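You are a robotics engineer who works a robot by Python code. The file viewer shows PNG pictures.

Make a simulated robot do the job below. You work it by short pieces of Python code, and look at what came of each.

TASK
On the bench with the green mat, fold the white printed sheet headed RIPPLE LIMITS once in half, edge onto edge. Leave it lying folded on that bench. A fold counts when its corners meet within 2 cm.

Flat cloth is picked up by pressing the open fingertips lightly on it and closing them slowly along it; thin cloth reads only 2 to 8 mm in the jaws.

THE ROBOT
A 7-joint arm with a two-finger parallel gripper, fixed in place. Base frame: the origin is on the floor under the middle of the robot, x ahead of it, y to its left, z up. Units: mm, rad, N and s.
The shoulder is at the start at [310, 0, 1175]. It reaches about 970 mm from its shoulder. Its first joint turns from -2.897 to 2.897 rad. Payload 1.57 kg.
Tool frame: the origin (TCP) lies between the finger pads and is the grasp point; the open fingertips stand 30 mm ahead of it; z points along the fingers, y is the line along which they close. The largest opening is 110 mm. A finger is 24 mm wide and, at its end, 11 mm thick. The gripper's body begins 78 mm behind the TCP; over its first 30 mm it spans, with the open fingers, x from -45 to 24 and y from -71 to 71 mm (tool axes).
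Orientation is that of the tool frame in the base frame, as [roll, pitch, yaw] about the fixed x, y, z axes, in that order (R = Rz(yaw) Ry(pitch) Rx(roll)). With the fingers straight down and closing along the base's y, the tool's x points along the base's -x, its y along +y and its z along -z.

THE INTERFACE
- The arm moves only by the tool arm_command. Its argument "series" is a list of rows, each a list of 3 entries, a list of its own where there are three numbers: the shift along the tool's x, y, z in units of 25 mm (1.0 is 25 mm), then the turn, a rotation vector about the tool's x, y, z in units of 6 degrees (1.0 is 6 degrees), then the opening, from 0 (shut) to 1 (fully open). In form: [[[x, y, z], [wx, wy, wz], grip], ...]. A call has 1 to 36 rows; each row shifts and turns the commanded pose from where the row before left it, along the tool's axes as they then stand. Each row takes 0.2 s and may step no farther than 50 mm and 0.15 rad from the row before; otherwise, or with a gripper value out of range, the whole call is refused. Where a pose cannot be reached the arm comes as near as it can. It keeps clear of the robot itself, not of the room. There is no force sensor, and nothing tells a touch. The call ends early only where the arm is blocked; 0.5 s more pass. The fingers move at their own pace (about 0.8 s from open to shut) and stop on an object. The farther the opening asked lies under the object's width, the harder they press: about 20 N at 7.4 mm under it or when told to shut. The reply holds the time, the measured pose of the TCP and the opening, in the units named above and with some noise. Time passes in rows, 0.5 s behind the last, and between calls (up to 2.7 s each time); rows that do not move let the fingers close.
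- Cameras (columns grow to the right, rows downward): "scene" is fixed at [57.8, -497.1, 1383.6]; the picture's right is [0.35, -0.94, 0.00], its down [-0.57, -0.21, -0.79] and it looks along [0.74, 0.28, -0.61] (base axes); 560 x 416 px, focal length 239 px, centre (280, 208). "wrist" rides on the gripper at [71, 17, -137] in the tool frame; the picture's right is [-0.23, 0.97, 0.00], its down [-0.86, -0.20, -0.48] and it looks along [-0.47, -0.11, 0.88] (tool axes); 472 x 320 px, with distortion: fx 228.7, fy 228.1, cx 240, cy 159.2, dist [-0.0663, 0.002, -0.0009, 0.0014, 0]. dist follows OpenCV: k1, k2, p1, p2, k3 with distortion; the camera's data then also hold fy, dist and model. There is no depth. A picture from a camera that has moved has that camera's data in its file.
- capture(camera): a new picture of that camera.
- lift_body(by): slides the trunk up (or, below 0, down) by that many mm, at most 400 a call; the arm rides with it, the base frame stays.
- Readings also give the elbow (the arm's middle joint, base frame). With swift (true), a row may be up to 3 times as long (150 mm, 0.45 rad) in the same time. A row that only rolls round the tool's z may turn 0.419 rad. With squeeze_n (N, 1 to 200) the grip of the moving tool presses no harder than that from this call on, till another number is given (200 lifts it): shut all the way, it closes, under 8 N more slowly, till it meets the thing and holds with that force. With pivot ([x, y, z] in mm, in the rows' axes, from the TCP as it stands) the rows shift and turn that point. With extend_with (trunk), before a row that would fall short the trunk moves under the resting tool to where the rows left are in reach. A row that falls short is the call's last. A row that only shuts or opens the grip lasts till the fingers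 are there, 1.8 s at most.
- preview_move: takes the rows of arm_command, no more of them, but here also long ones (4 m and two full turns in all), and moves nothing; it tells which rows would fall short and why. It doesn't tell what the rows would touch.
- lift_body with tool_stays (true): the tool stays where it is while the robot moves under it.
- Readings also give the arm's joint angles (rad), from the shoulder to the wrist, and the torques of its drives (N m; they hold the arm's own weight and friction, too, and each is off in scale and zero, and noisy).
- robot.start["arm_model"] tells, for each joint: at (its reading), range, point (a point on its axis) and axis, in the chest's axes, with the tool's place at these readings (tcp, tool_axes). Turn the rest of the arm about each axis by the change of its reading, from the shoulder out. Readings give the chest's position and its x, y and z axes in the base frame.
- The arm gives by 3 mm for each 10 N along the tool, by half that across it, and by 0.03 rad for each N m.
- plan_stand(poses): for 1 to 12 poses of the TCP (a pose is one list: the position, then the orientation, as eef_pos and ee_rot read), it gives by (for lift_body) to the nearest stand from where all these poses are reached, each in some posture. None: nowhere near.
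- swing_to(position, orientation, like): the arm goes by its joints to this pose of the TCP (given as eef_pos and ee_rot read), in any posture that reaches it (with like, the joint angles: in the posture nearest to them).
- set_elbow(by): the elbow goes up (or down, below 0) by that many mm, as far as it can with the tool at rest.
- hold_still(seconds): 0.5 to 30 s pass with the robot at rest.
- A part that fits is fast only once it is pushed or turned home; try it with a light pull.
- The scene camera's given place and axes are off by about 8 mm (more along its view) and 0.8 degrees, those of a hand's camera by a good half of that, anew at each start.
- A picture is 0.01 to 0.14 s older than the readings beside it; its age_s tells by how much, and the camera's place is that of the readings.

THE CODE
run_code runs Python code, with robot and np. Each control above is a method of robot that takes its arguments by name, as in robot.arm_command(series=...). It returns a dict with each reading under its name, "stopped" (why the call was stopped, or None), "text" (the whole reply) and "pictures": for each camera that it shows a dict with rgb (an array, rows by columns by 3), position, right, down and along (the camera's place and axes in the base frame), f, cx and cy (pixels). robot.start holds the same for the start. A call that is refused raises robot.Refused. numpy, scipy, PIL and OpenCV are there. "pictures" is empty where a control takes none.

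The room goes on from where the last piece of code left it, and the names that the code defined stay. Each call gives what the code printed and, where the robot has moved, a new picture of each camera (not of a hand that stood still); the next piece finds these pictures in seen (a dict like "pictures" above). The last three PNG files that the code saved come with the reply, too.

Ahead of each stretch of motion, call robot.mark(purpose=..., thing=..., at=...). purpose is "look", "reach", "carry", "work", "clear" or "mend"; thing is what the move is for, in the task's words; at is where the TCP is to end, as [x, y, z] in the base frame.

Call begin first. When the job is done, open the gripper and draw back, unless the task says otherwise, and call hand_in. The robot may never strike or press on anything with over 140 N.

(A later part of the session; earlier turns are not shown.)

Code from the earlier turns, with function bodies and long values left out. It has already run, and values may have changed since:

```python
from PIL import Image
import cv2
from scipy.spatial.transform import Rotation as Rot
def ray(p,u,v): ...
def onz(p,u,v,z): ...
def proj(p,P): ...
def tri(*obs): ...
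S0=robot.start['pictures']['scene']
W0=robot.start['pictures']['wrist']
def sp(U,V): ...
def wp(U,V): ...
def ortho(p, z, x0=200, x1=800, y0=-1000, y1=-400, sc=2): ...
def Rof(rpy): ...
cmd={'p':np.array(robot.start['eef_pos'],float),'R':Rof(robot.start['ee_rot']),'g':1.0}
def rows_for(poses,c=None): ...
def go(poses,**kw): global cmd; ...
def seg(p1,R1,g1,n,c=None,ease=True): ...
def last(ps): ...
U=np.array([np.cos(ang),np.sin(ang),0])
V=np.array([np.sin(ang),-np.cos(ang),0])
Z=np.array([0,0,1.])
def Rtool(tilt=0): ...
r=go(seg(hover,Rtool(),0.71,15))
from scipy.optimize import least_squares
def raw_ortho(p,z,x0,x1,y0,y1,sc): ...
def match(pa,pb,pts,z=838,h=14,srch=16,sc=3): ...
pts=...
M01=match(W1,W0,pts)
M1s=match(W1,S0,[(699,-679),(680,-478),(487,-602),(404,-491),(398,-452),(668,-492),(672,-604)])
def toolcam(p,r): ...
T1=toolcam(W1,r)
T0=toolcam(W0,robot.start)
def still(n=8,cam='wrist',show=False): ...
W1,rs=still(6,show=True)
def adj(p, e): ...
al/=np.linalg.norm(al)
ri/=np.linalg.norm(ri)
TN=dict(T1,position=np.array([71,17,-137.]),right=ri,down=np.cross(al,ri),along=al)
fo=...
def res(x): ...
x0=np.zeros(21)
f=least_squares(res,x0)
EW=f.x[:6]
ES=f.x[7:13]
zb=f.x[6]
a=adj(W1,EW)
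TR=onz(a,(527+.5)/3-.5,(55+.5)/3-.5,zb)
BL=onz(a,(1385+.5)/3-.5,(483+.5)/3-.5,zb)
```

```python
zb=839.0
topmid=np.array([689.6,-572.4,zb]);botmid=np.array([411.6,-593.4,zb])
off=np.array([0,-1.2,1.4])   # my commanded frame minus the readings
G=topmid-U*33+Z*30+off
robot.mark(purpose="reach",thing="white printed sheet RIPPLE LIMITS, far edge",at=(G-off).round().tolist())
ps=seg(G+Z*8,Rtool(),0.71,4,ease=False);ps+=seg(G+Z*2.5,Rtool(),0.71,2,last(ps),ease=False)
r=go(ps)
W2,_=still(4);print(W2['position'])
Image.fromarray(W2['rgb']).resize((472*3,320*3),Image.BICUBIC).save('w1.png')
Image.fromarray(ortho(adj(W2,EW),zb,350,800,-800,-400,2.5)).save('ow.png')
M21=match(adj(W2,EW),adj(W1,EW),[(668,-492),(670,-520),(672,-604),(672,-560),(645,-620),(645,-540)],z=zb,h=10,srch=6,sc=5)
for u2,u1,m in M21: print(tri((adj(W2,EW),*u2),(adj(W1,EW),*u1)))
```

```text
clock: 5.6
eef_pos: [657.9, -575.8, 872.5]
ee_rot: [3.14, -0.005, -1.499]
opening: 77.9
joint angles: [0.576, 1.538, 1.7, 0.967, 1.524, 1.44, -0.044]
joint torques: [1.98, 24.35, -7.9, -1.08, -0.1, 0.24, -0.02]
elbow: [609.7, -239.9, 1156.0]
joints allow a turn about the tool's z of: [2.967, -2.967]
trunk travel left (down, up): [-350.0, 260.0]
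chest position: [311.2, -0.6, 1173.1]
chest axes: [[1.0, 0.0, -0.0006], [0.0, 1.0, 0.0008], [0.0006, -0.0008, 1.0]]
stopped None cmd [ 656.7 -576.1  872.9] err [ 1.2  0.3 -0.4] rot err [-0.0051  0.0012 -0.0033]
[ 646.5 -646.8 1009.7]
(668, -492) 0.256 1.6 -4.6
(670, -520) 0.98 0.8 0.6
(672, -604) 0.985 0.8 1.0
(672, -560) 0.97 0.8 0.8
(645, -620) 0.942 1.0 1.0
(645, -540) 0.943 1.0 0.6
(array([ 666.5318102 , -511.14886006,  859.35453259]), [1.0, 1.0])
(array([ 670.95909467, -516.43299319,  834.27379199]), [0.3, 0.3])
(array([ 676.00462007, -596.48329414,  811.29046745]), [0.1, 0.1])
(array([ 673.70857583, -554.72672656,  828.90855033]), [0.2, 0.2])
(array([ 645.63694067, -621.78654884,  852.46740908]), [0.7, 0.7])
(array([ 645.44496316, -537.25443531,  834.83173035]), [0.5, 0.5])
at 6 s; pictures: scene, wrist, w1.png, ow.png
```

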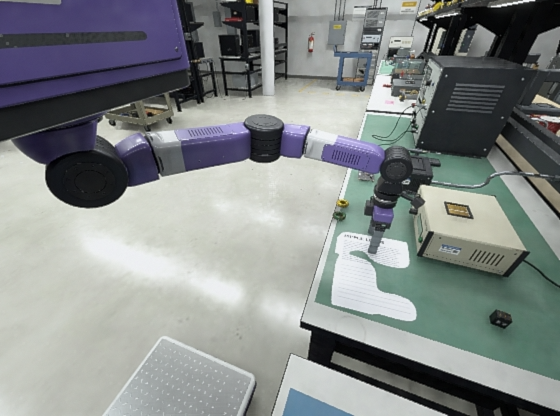

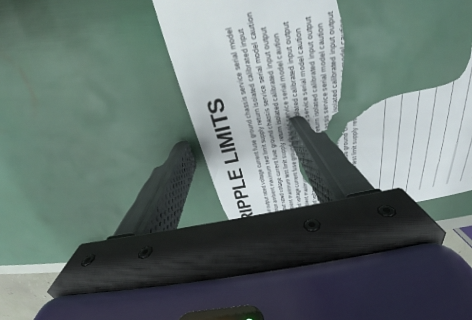

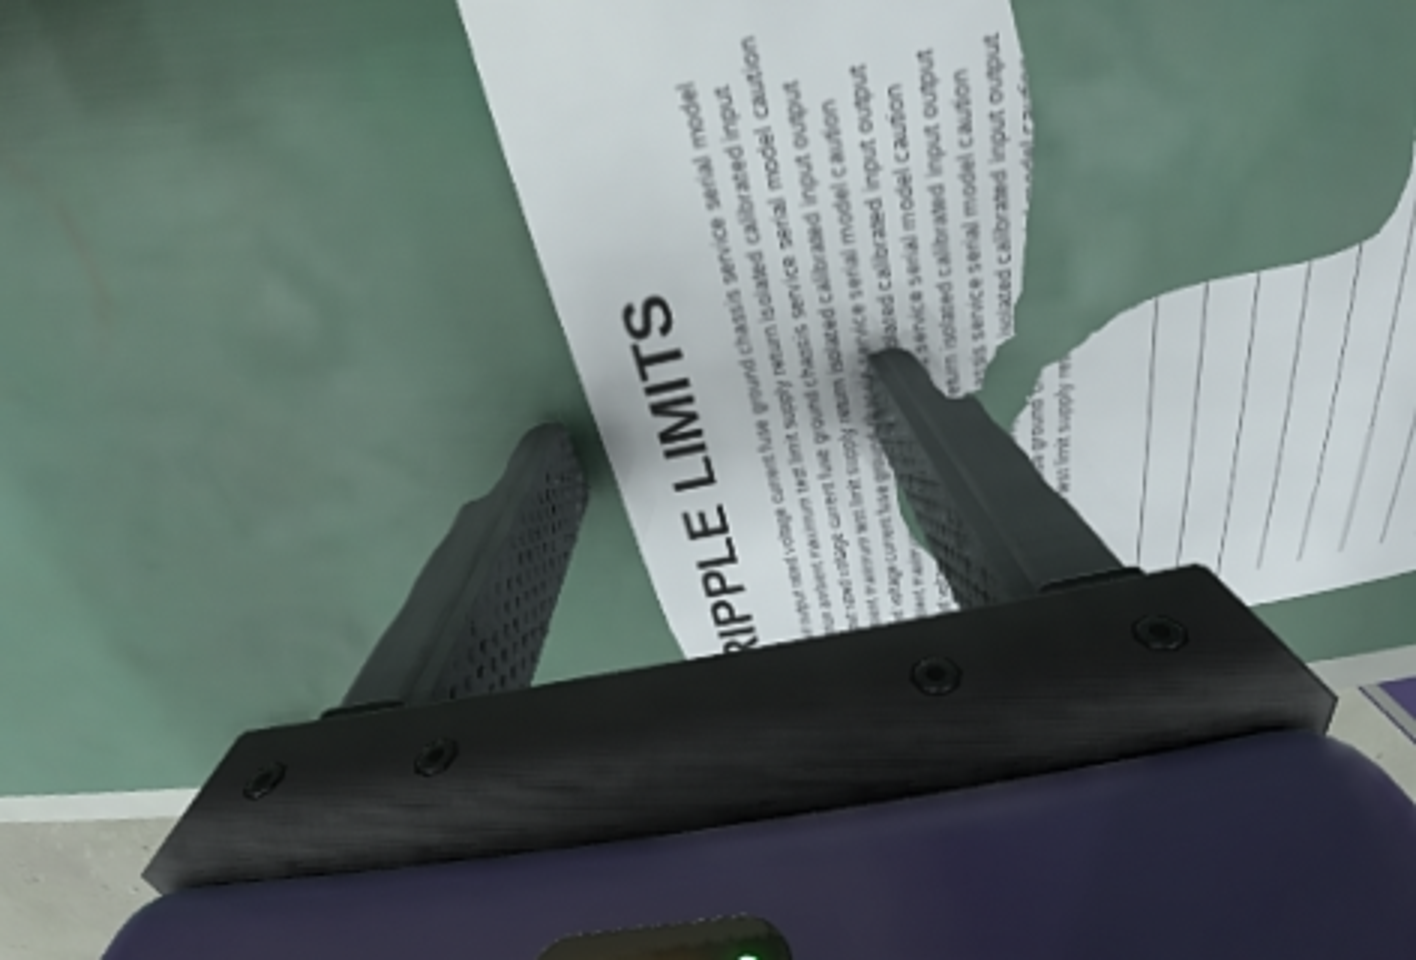

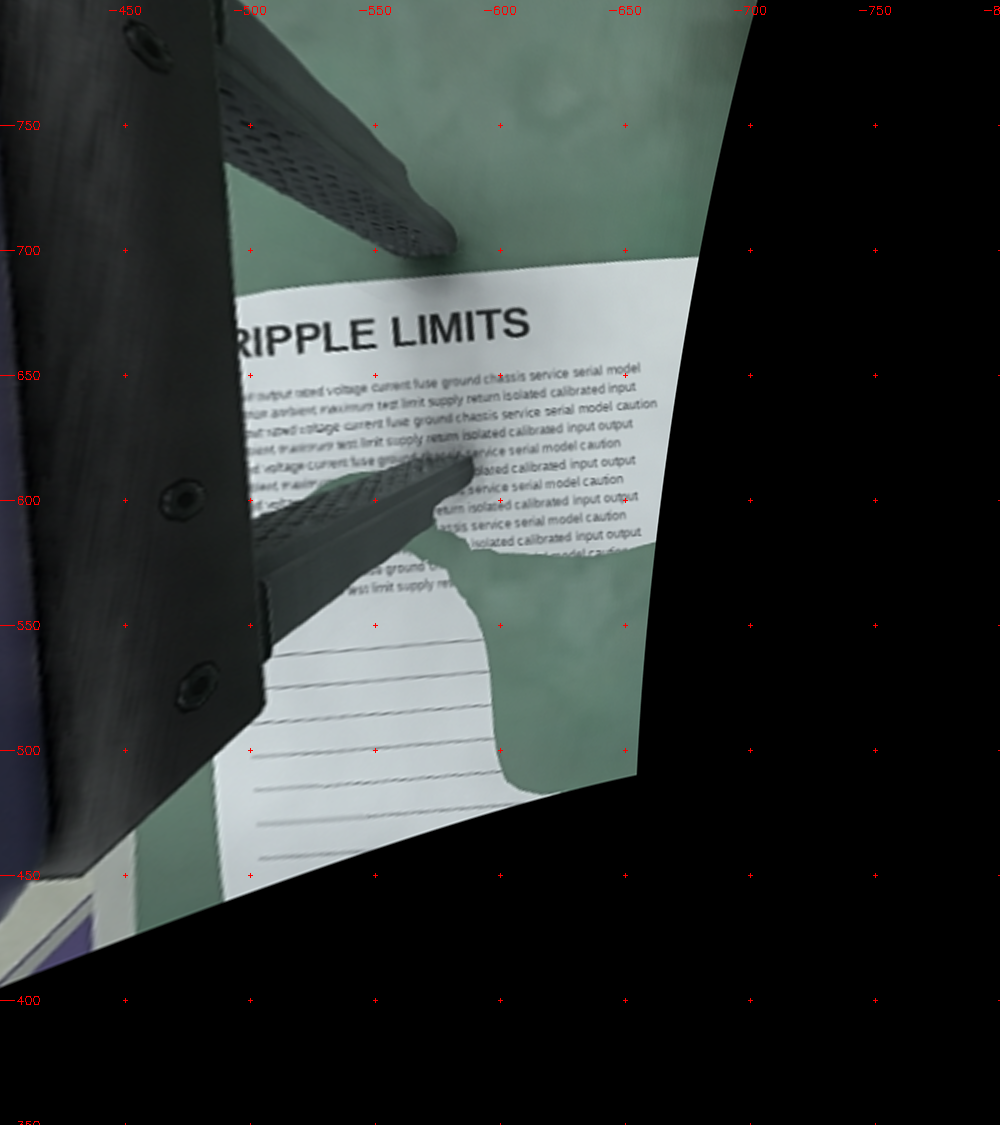

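```python
def tcp_from_cam(p):
    Rc=np.c_[p['right'],p['down'],p['along']];Rt=np.c_[TN['right'],TN['down'],TN['along']]
    R=Rc@Rt.T
    return p['position']-R@TN['position']
print(tcp_from_cam(W2))
p=cmd['p'].copy();p[2]=867.4
r=go(seg(p,Rtool(),0.71,3,ease=False))
W3,_=still(4);print(tcp_from_cam(W3))
Image.fromarray(W3['rgb'][60:230,130:370]).resize((240*6,170*6),Image.BICUBIC).save('w1.png')
```

```text
[ 657.83492097 -575.26827412  872.3874483 ]
clock: 6.3
eef_pos: [656.4, -577.1, 871.2]
ee_rot: [3.136, -0.005, -1.498]
opening: 77.9
joint angles: [0.576, 1.534, 1.7, 0.963, 1.522, 1.438, -0.042]
joint torques: [3.39, 19.24, -6.07, -1.03, -0.04, 0.07, -0.01]
elbow: [611.1, -239.4, 1154.1]
joints allow a turn about the tool's z of: [2.967, -2.967]
trunk travel left (down, up): [-350.0, 260.0]
chest position: [311.1, -0.4, 1173.4]
chest axes: [[1.0, 0.0, -0.0005], [0.0, 1.0, 0.0006], [0.0005, -0.0006, 1.0]]
stopped None cmd [ 656.7 -576.1  867.4] err [-0.3 -1.   3.8] rot err [-0.0054  0.0052 -0.0023]
[ 658.71498735 -574.09306883  869.91073445]
at 6 s; pictures: scene, wrist, w1.png
```

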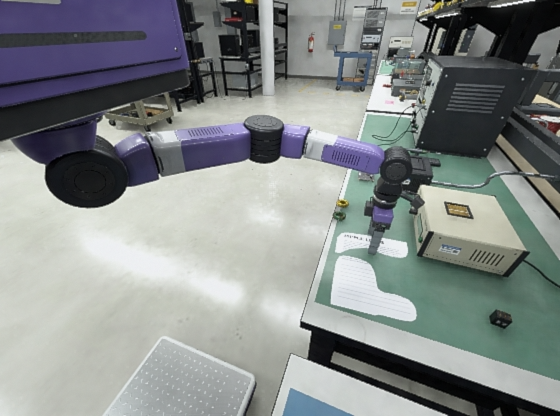

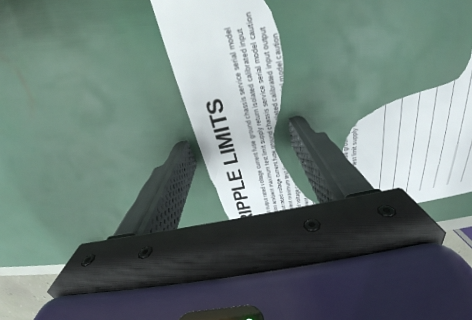

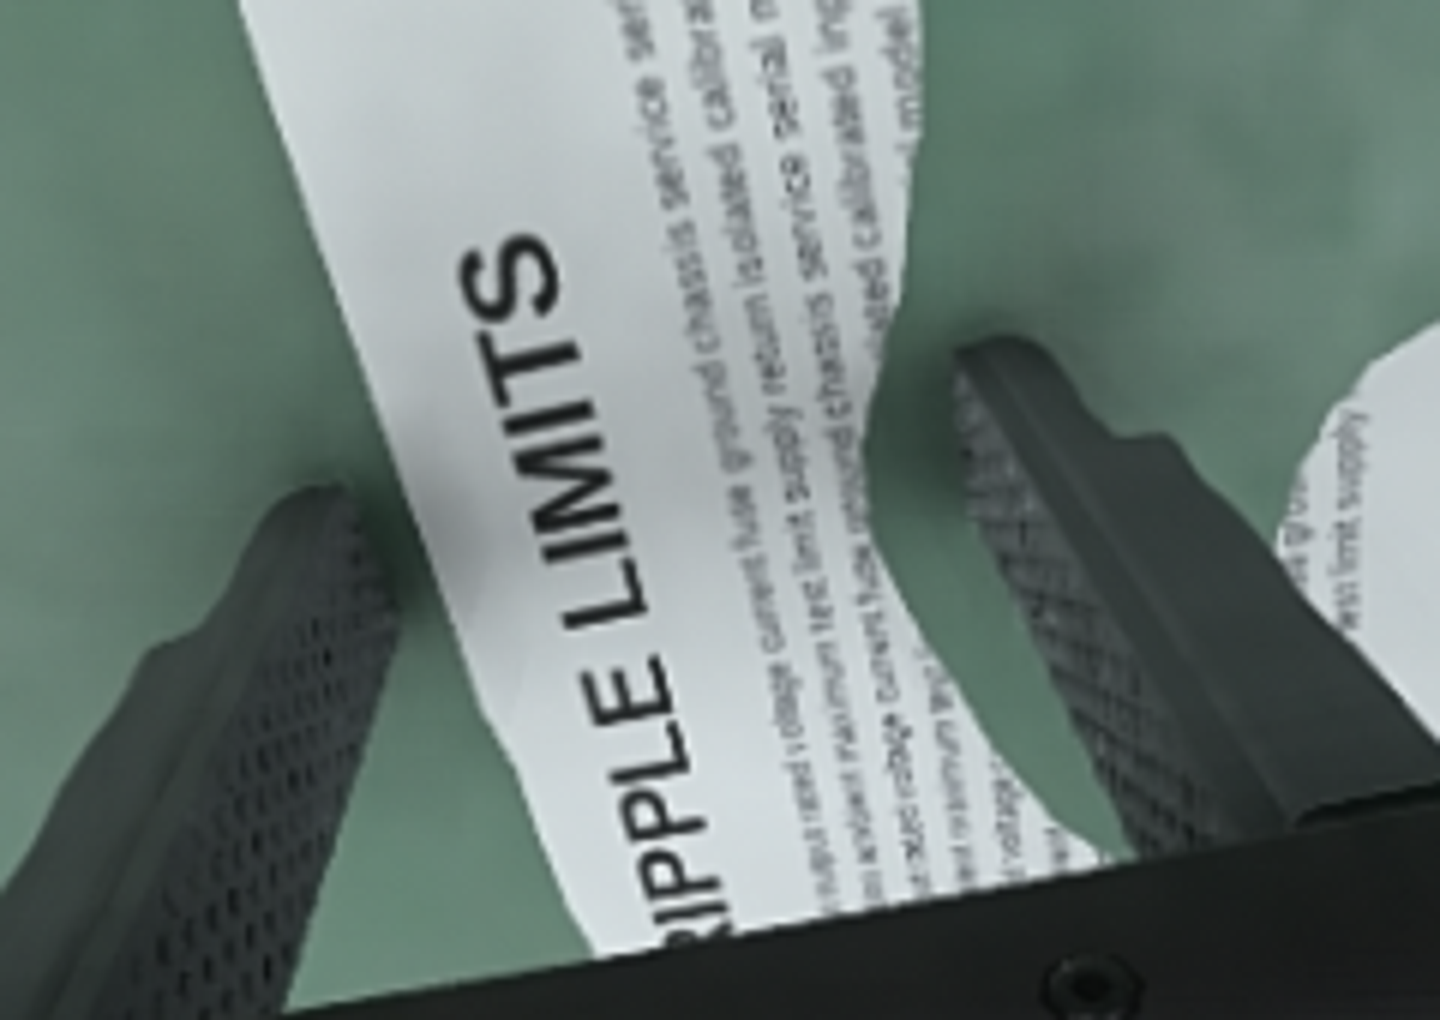

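```python
robot.mark(purpose="work",thing="pinch the far edge of the RIPPLE LIMITS sheet",at=(cmd['p']-U*37+Z*3).round().tolist())
p0=cmd['p'].copy();p0[2]=868.0;g0=78.1
ps=[(p0-U*(g0-g)/2,Rtool(),g/110) for g in np.arange(74,45,-4.)]
r=go(ps)
W4,_=still(3);print(tcp_from_cam(W4))
Image.fromarray(W4['rgb']).resize((472*3,320*3),Image.BICUBIC).save('w1.png')
S4,_=still(3,'scene')
Image.fromarray(S4['rgb'][180:340,300:460]).resize((960,960),Image.BICUBIC).save('s1.png')
```

```text
clock: 8.4
eef_pos: [642.7, -576.7, 871.2]
ee_rot: [3.138, -0.001, -1.497]
opening: 44.9
joint angles: [0.576, 1.538, 1.703, 1.012, 1.525, 1.44, -0.091]
joint torques: [3.43, 21.75, -6.51, -1.23, -0.13, 0.2, 0.01]
elbow: [609.4, -237.1, 1158.3]
joints allow a turn about the tool's z of: [2.967, -2.793]
trunk travel left (down, up): [-350.0, 260.0]
chest position: [311.2, -0.5, 1173.2]
chest axes: [[1.0, 0.0, -0.0005], [0.0, 1.0, 0.0007], [0.0005, -0.0007, 1.0]]
stopped None cmd [ 640.7 -577.3  868. ] err [2.  0.6 3.2] rot err [-0.0013  0.0035 -0.0013]
[ 642.31014453 -577.31579829  872.33139888]
at 8 s; pictures: scene, wrist, w1.png, s1.png
```

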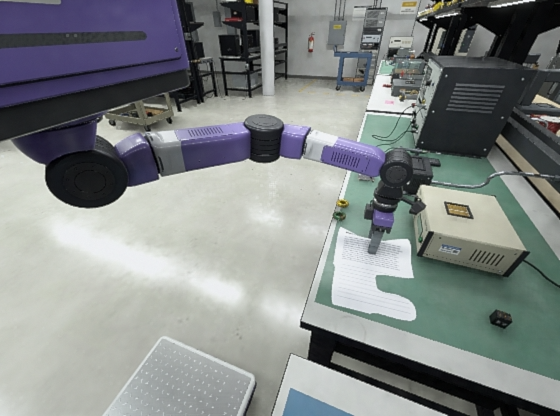

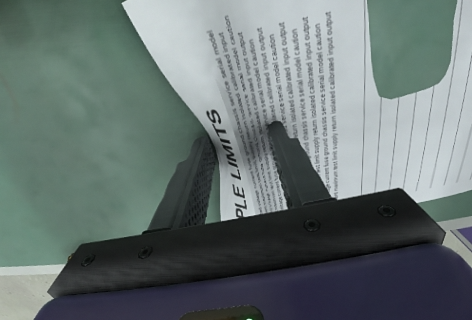

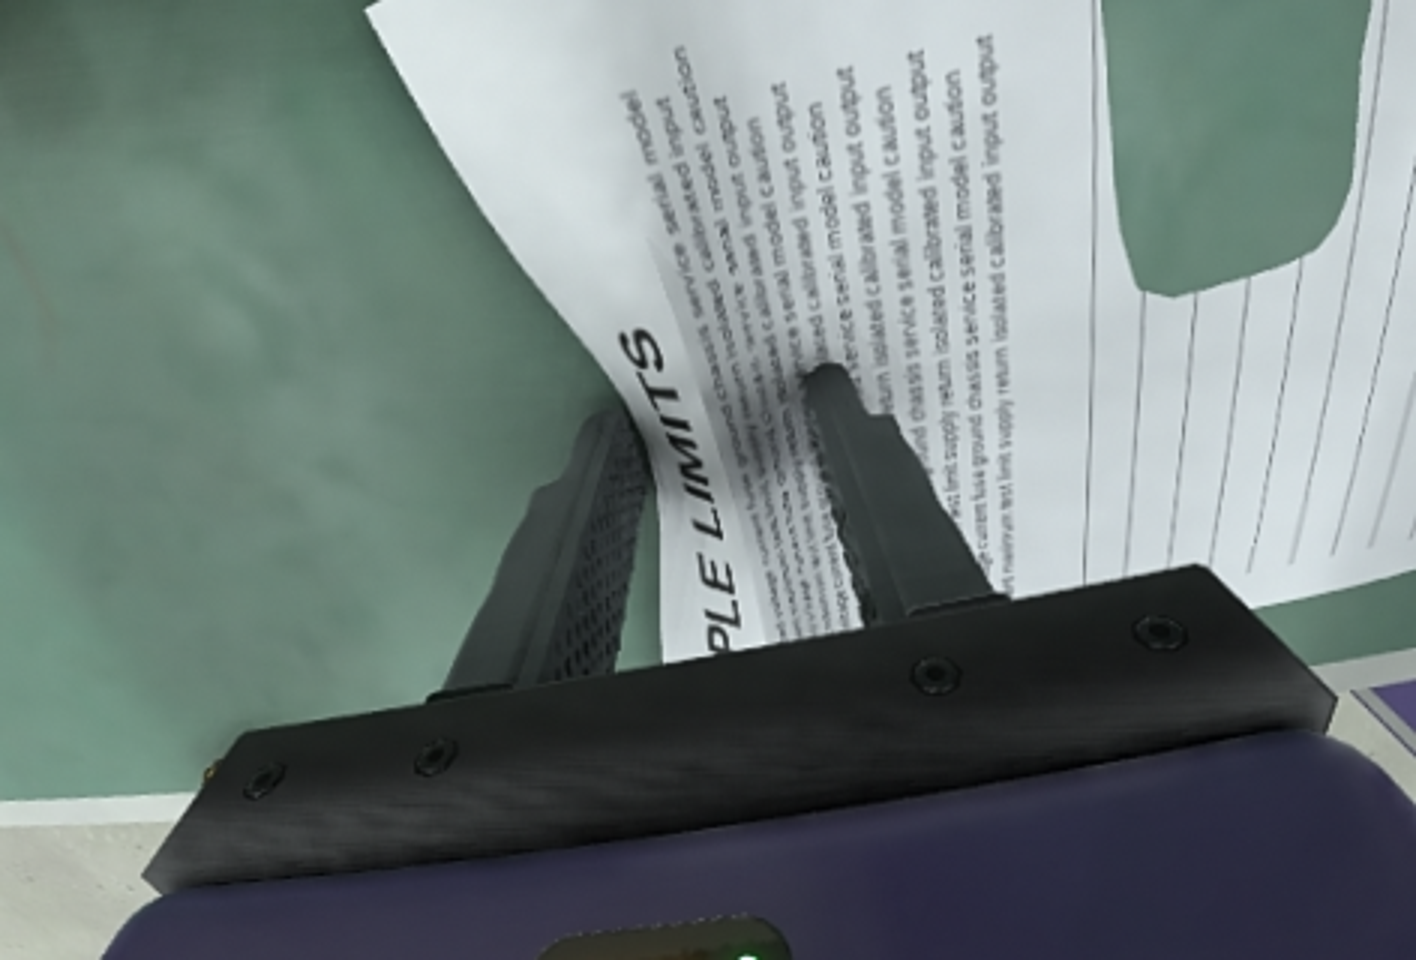

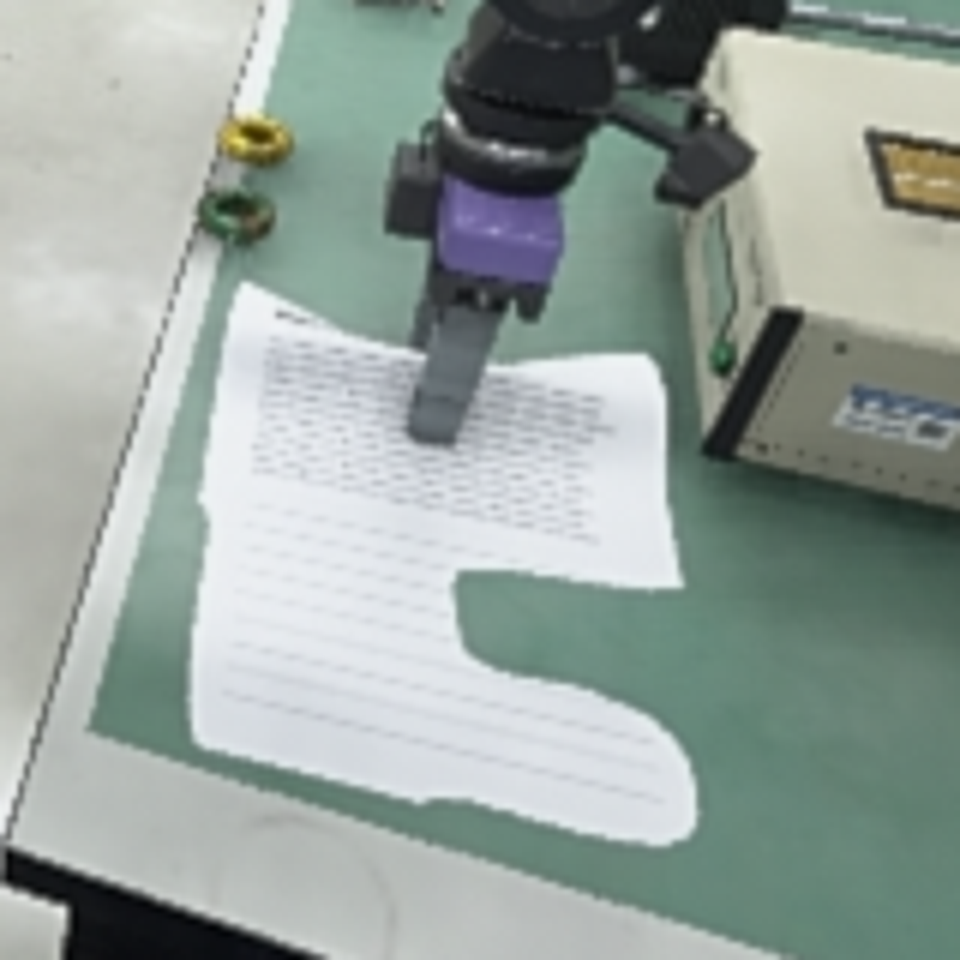

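```python
ps=[(p0-U*(g0-g)/2,Rtool(),g/110) for g in [42,38,34,30,26,22,18,14,10,6]]
ps+=[(p0-U*(g0-4)/2,Rtool(),0.0)]*2
r=go(ps)
def look(sc=(170,350,280,460)):
    W,_=still(3);S,_=still(3,'scene')
    Image.fromarray(W['rgb']).resize((472*3,320*3),Image.BICUBIC).save('w1.png')
    Image.fromarray(S['rgb'][sc[0]:sc[1],sc[2]:sc[3]]).resize(((sc[3]-sc[2])*6,(sc[1]-sc[0])*6),Image.BICUBIC).save('s1.png')
    print(tcp_from_cam(W).round(1))
    return adj(W,EW),adj(S,ES)
W5,S5=look()
```

```text
clock: 11.0
eef_pos: [621.4, -578.3, 869.8]
ee_rot: [-3.14, 0.001, -1.496]
opening: 1.8
joint angles: [0.579, 1.543, 1.709, 1.073, 1.531, 1.436, -0.155]
joint torques: [3.82, 20.5, -6.6, -1.68, -0.24, 0.04, 0.0]
elbow: [611.6, -238.9, 1158.0]
joints allow a turn about the tool's z of: [3.142, -2.793]
trunk travel left (down, up): [-350.0, 260.0]
chest position: [311.1, -0.5, 1173.2]
chest axes: [[1.0, 0.0, -0.0005], [0.0, 1.0, 0.0006], [0.0005, -0.0006, 1.0]]
stopped None cmd [ 619.7 -578.9  868. ] err [1.7 0.6 1.8] rot err [ 0.0011 -0.0015 -0.0003]
[ 620.6 -578.2  870.7]
at 11 s; pictures: scene, wrist, w1.png, s1.png
```

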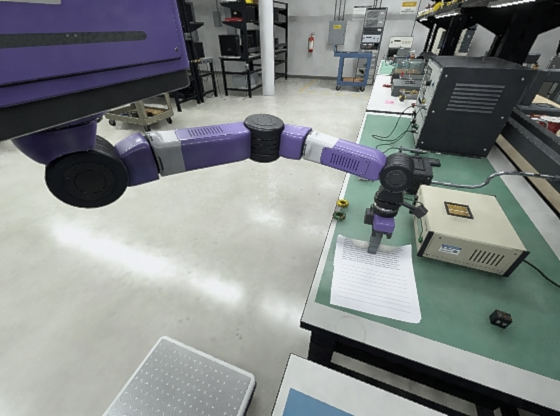

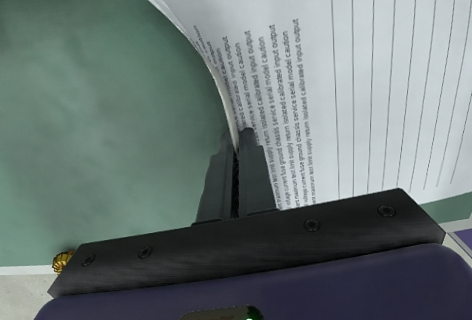

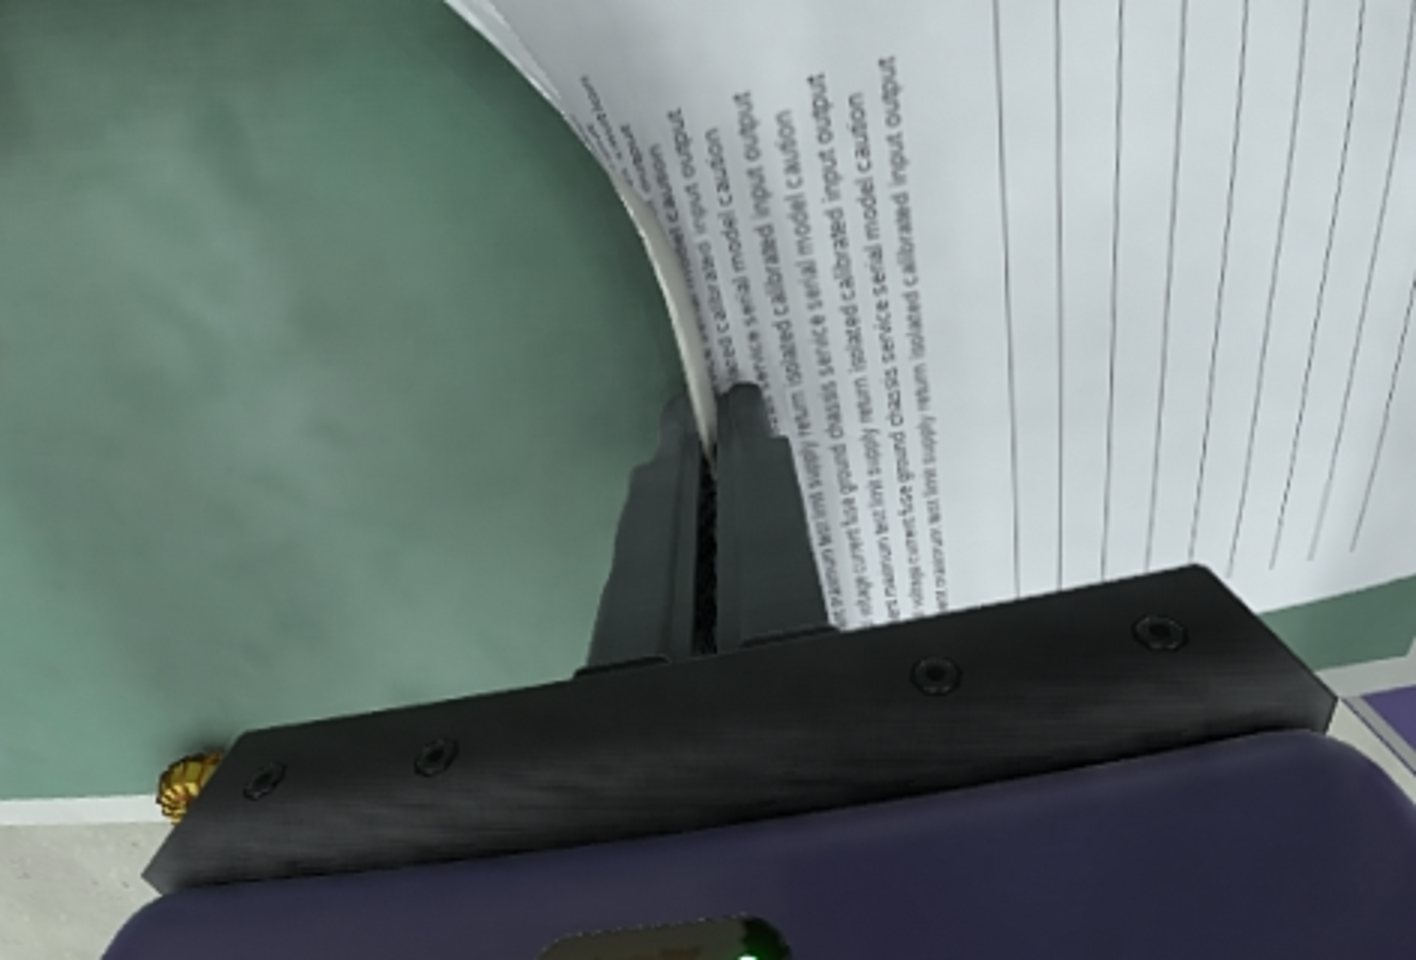

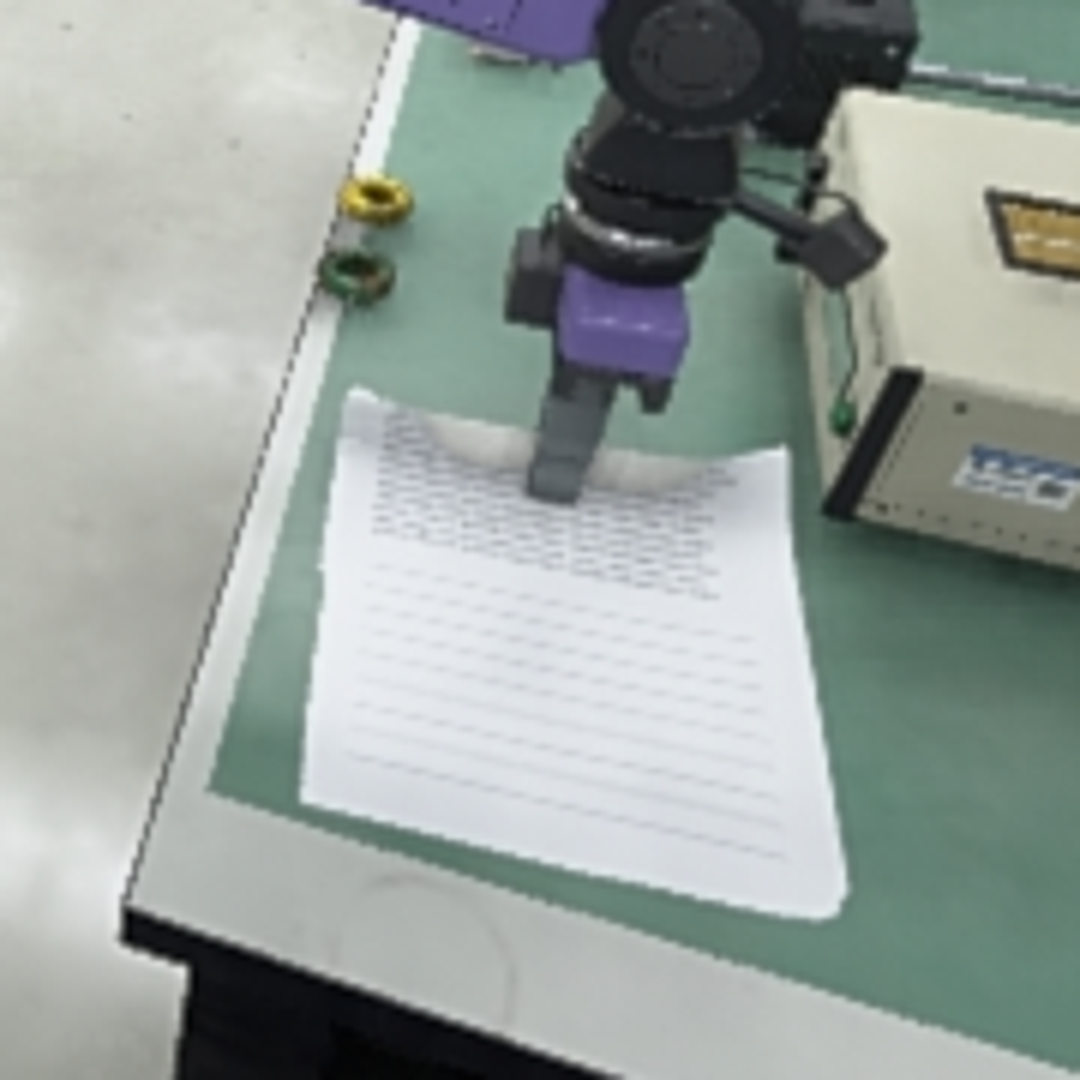

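```python
from scipy.optimize import minimize
def elastica(L,h,th_end,xend=None,Ltot=207.,n=30,init=None):
    ds=Ltot/n
    def xy(t): return np.r_[0,np.cumsum(np.cos(t))*ds],np.r_[0,np.cumsum(np.sin(t))*ds]
    def E(v):
        t=v;x,y=xy(t);k=np.diff(t)
        e=0.5*L**3*(np.sum(k*k)/ds+(th_end-t[-1])**2/(ds/2))+np.sum((y[1:]+y[:-1])/2)*ds
        return e/1e4
    cons=[{'type':'ineq','fun':lambda v:xy(v)[1][1:]/10},{'type':'eq','fun':lambda v:(xy(v)[1][-1]-h)/10}]
    if xend is not None: cons.append({'type':'eq','fun':lambda v:(xy(v)[0][-1]-xend)/10})
    t0=init if init is not None else th_end*np.clip(np.linspace(-1,1,n),0,1)
    o=minimize(E,t0,constraints=cons,method='SLSQP',options={'maxiter':300})
    return o.x,xy(o.x),o.fun*1e4
for L in (20,35,60):
    print('L',L)
    for h,tl in [(30,0),(60,0),(70,15),(80,30),(70,45),(50,45),(30,45),(15,45),(50,60),(30,60)]:
        t,(x,y),e=elastica(L,h,np.radians(90+tl))
        print('  h',h,'tilt',tl,'x_tip',x[-1].round(),'xmax',x.max().round(),'ymax',y.max().round(),'on table',(np.sum(y<0.3)*6.9).round())
Image.fromarray(ortho(S5,840,350,800,-800,-400,2.5)).save('os.png')
```

```text
L 20
  h 30 tilt 0 x_tip 189.0 xmax 189.0 ymax 30.0 on table 166.0
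  h 60 tilt 0 x_tip 163.0 xmax 163.0 ymax 60.0 on table 138.0
  h 70 tilt 15 x_tip 150.0 xmax 152.0 ymax 70.0 on table 124.0
  h 80 tilt 30 x_tip 137.0 xmax 142.0 ymax 80.0 on table 117.0
  h 70 tilt 45 x_tip 143.0 xmax 150.0 ymax 70.0 on table 124.0
  h 50 tilt 45 x_tip 161.0 xmax 168.0 ymax 50.0 on table 145.0
  h 30 tilt 45 x_tip 180.0 xmax 184.0 ymax 30.0 on table 172.0
  h 15 tilt 45 x_tip 129.0 xmax 164.0 ymax 15.0 on table 159.0
  h 50 tilt 60 x_tip 157.0 xmax 166.0 ymax 50.0 on table 145.0
  h 30 tilt 60 x_tip 175.0 xmax 182.0 ymax 30.0 on table 172.0
L 35
  h 30 tilt 0 x_tip 191.0 xmax 191.0 ymax 30.0 on table 159.0
  h 60 tilt 0 x_tip 170.0 xmax 170.0 ymax 60.0 on table 124.0
  h 70 tilt 15 x_tip 157.0 xmax 159.0 ymax 70.0 on table 117.0
  h 80 tilt 30 x_tip 141.0 xmax 148.0 ymax 80.0 on table 104.0
  h 70 tilt 45 x_tip 143.0 xmax 153.0 ymax 70.0 on table 117.0
  h 50 tilt 45 x_tip 161.0 xmax 169.0 ymax 50.0 on table 138.0
  h 30 tilt 45 x_tip 180.0 xmax 185.0 ymax 30.0 on table 166.0
  h 15 tilt 45 x_tip -111.0 xmax 34.0 ymax 31.0 on table 34.0
  h 50 tilt 60 x_tip 153.0 xmax 166.0 ymax 50.0 on table 138.0
  h 30 tilt 60 x_tip 174.0 xmax 182.0 ymax 30.0 on table 166.0
L 60
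  h 30 tilt 0 x_tip 191.0 xmax 191.0 ymax 30.0 on table 159.0
  h 60 tilt 0 x_tip 174.0 xmax 174.0 ymax 60.0 on table 110.0
  h 70 tilt 15 x_tip 161.0 xmax 163.0 ymax 70.0 on table 104.0
  h 80 tilt 30 x_tip 144.0 xmax 151.0 ymax 80.0 on table 90.0
  h 70 tilt 45 x_tip 143.0 xmax 154.0 ymax 70.0 on table 104.0
  h 50 tilt 45 x_tip 161.0 xmax 170.0 ymax 50.0 on table 138.0
  h 30 tilt 45 x_tip 180.0 xmax 185.0 ymax 30.0 on table 166.0
  h 15 tilt 45 x_tip -203.0 xmax 0.0 ymax 15.0 on table 166.0
  h 50 tilt 60 x_tip 152.0 xmax 165.0 ymax 50.0 on table 138.0
  h 30 tilt 60 x_tip 174.0 xmax 182.0 ymax 30.0 on table 166.0
at 11 s; pictures: os.png
```

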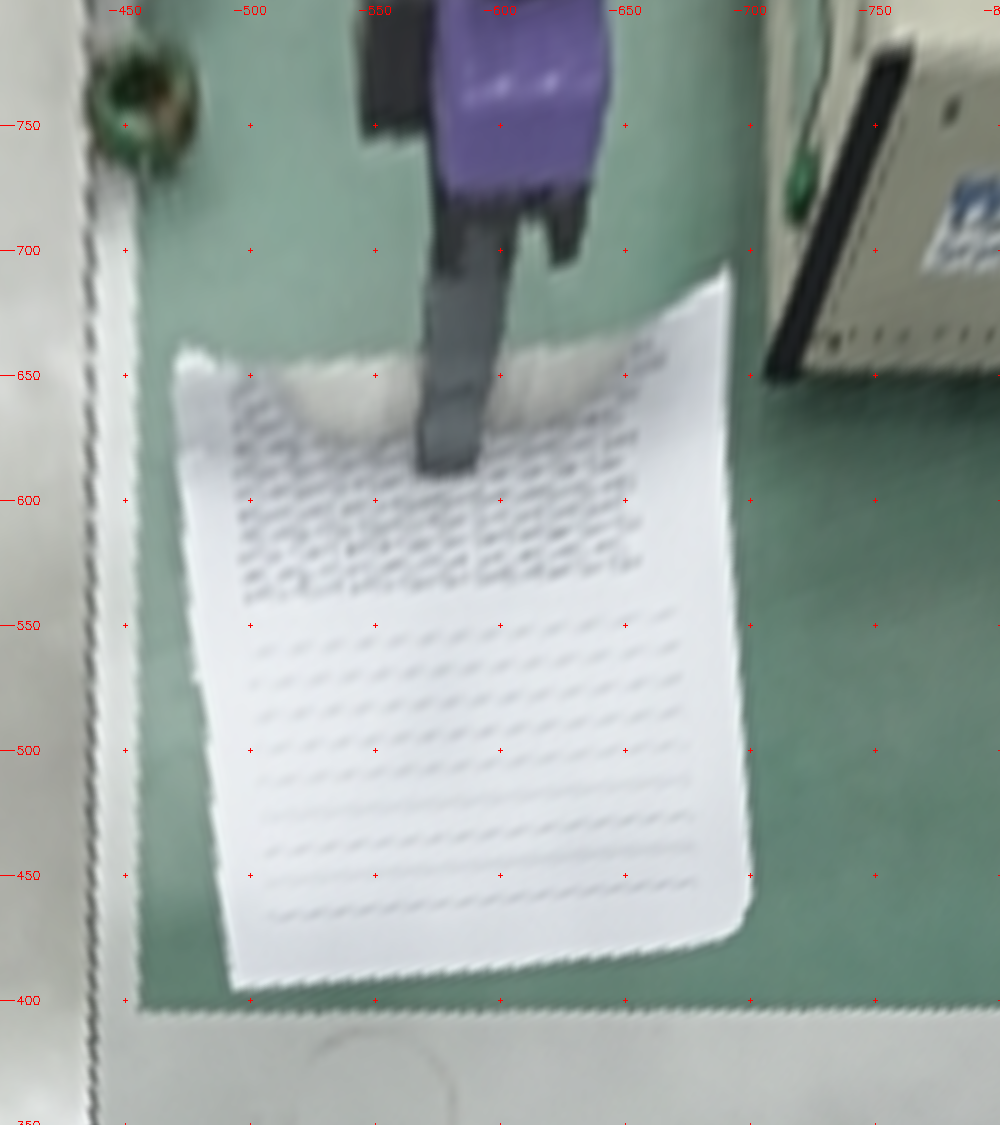

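```python
from scipy.interpolate import PchipInterpolator
zt=840.5
off=np.array([-0.8,-0.6,0.6])
def tip_pose(u,h,tilt,g=0.0,v=0.5):
    R=Rtool(np.radians(tilt));tip=np.array([botmid[0],botmid[1],zt])+U*u+V*v+Z*h
    return (tip-R.apply([0,0,30])+off,R,g)
def curve(keys,n):
    keys=np.array(keys,float);d=np.r_[0,np.cumsum(np.sqrt(np.sum(np.diff(keys[:,:3],axis=0)**2,1)))]
    f=PchipInterpolator(d/d[-1],keys,axis=0)
    ts=np.arange(1,n+1)/n;ts=0.6*ts+0.4*(1-np.cos(np.pi*ts))/2
    return [tip_pose(*f(t)) for t in ts]
ps=curve([(209,-2,0),(204,12,0),(190,33,3),(166,60,14),(135,80,30)],12)
robot.mark(purpose="work",thing="fold the RIPPLE LIMITS sheet, far edge onto near edge",at=tip_pose(72,12,45)[0].round().tolist())
r=go(ps)
W6,S6=look()
```

```text
clock: 13.8
eef_pos: [532.0, -584.8, 948.1]
ee_rot: [-2.614, -0.004, -1.497]
opening: 1.8
joint angles: [0.787, 1.761, 1.873, 1.398, 1.745, 1.632, -0.667]
joint torques: [2.1, 23.08, -8.7, -3.06, 0.45, 0.55, 0.08]
elbow: [551.6, -292.8, 1235.8]
joints allow a turn about the tool's z of: [3.665, -2.443]
trunk travel left (down, up): [-350.0, 260.0]
chest position: [310.1, -1.9, 1173.8]
chest axes: [[1.0, 0.0002, -0.0005], [-0.0002, 1.0, 0.001], [0.0005, -0.001, 1.0]]
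stopped None cmd [ 530.5 -585.5  947.1] err [1.5 0.7 1. ] rot err [-0.0037 -0.0043 -0.0012]
[ 532.1 -584.2  947.2]
at 14 s; pictures: scene, wrist, w1.png, s1.png
```

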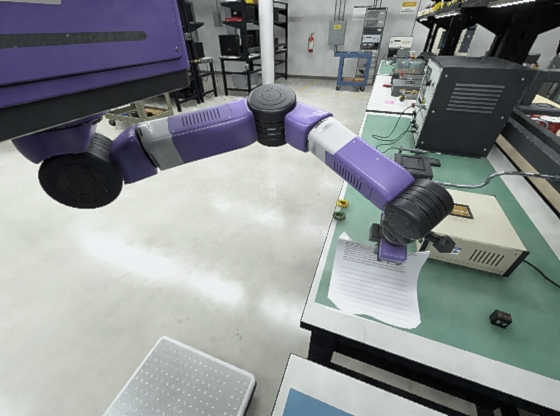

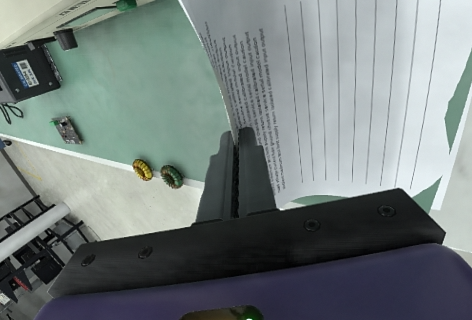

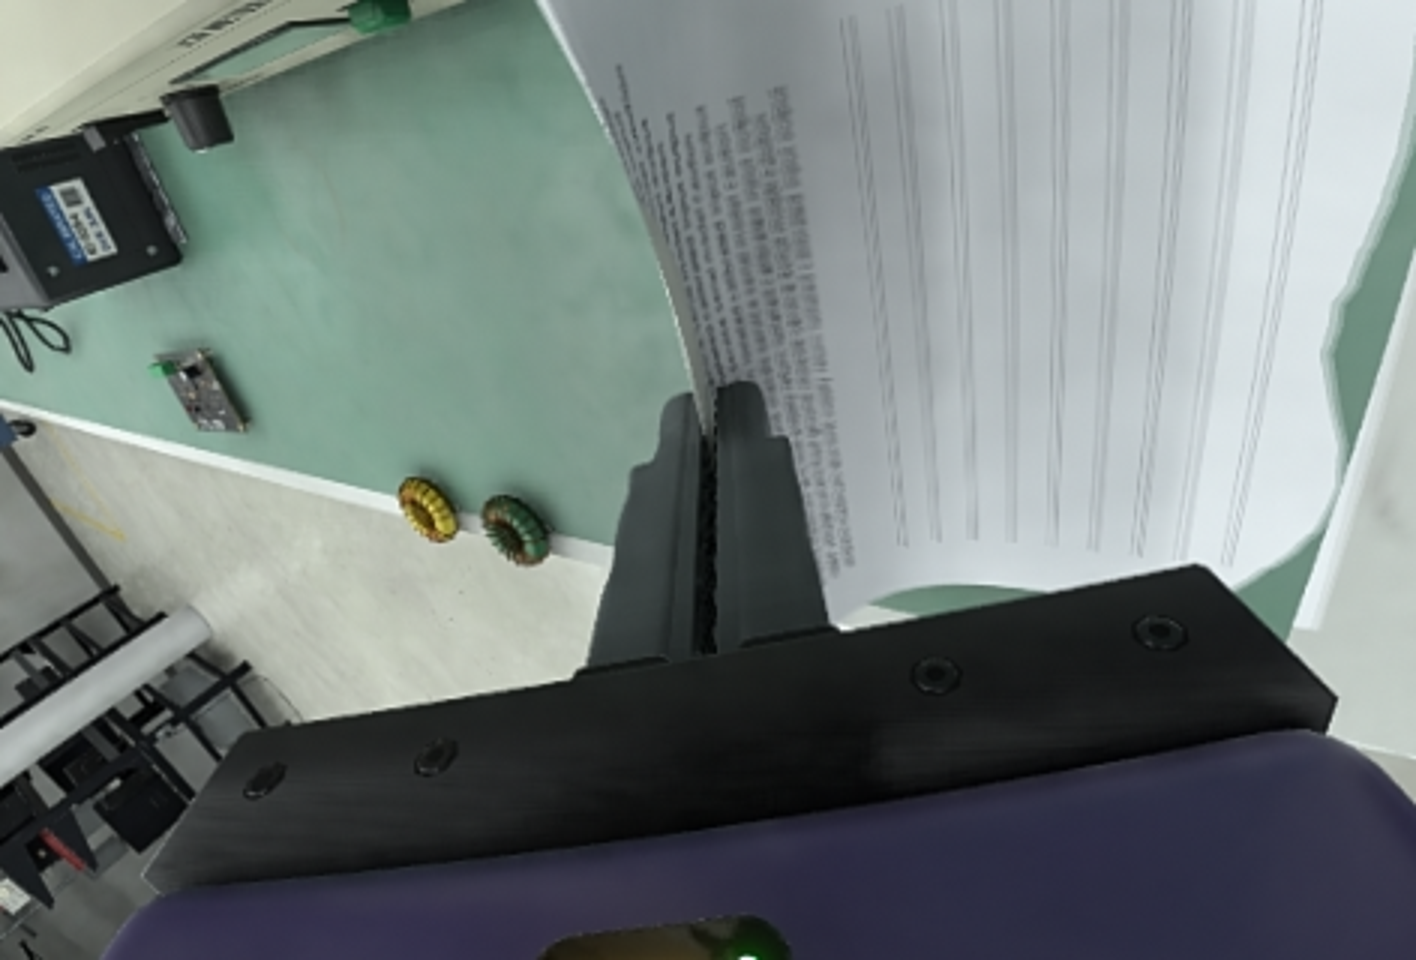

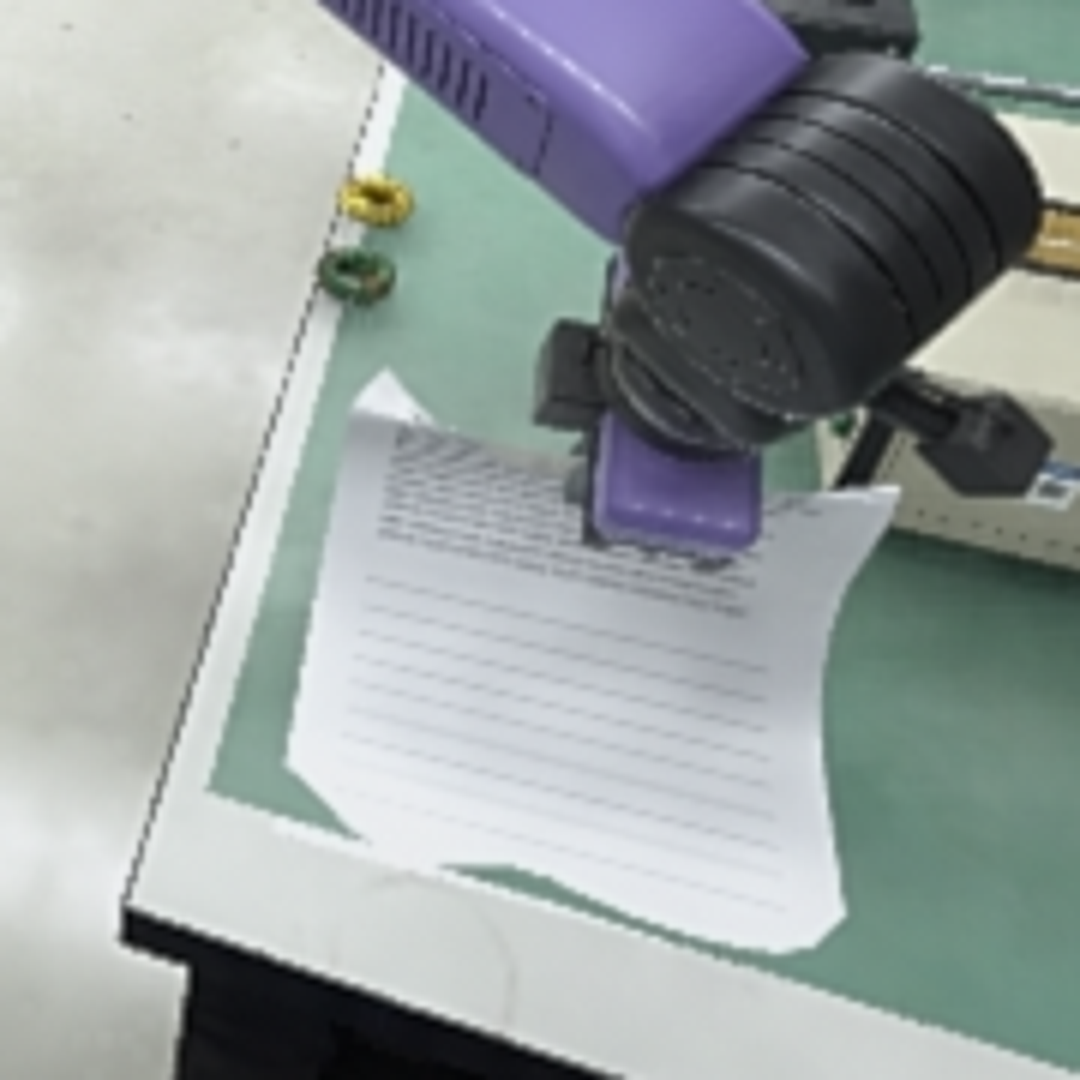

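```python
W6,S6=look()
Image.fromarray(ortho(S6,840,300,750,-800,-400,2.5)).save('os.png')
```

```text
[ 532.1 -584.2  947.1]
at 14 s; pictures: w1.png, s1.png, os.png
```

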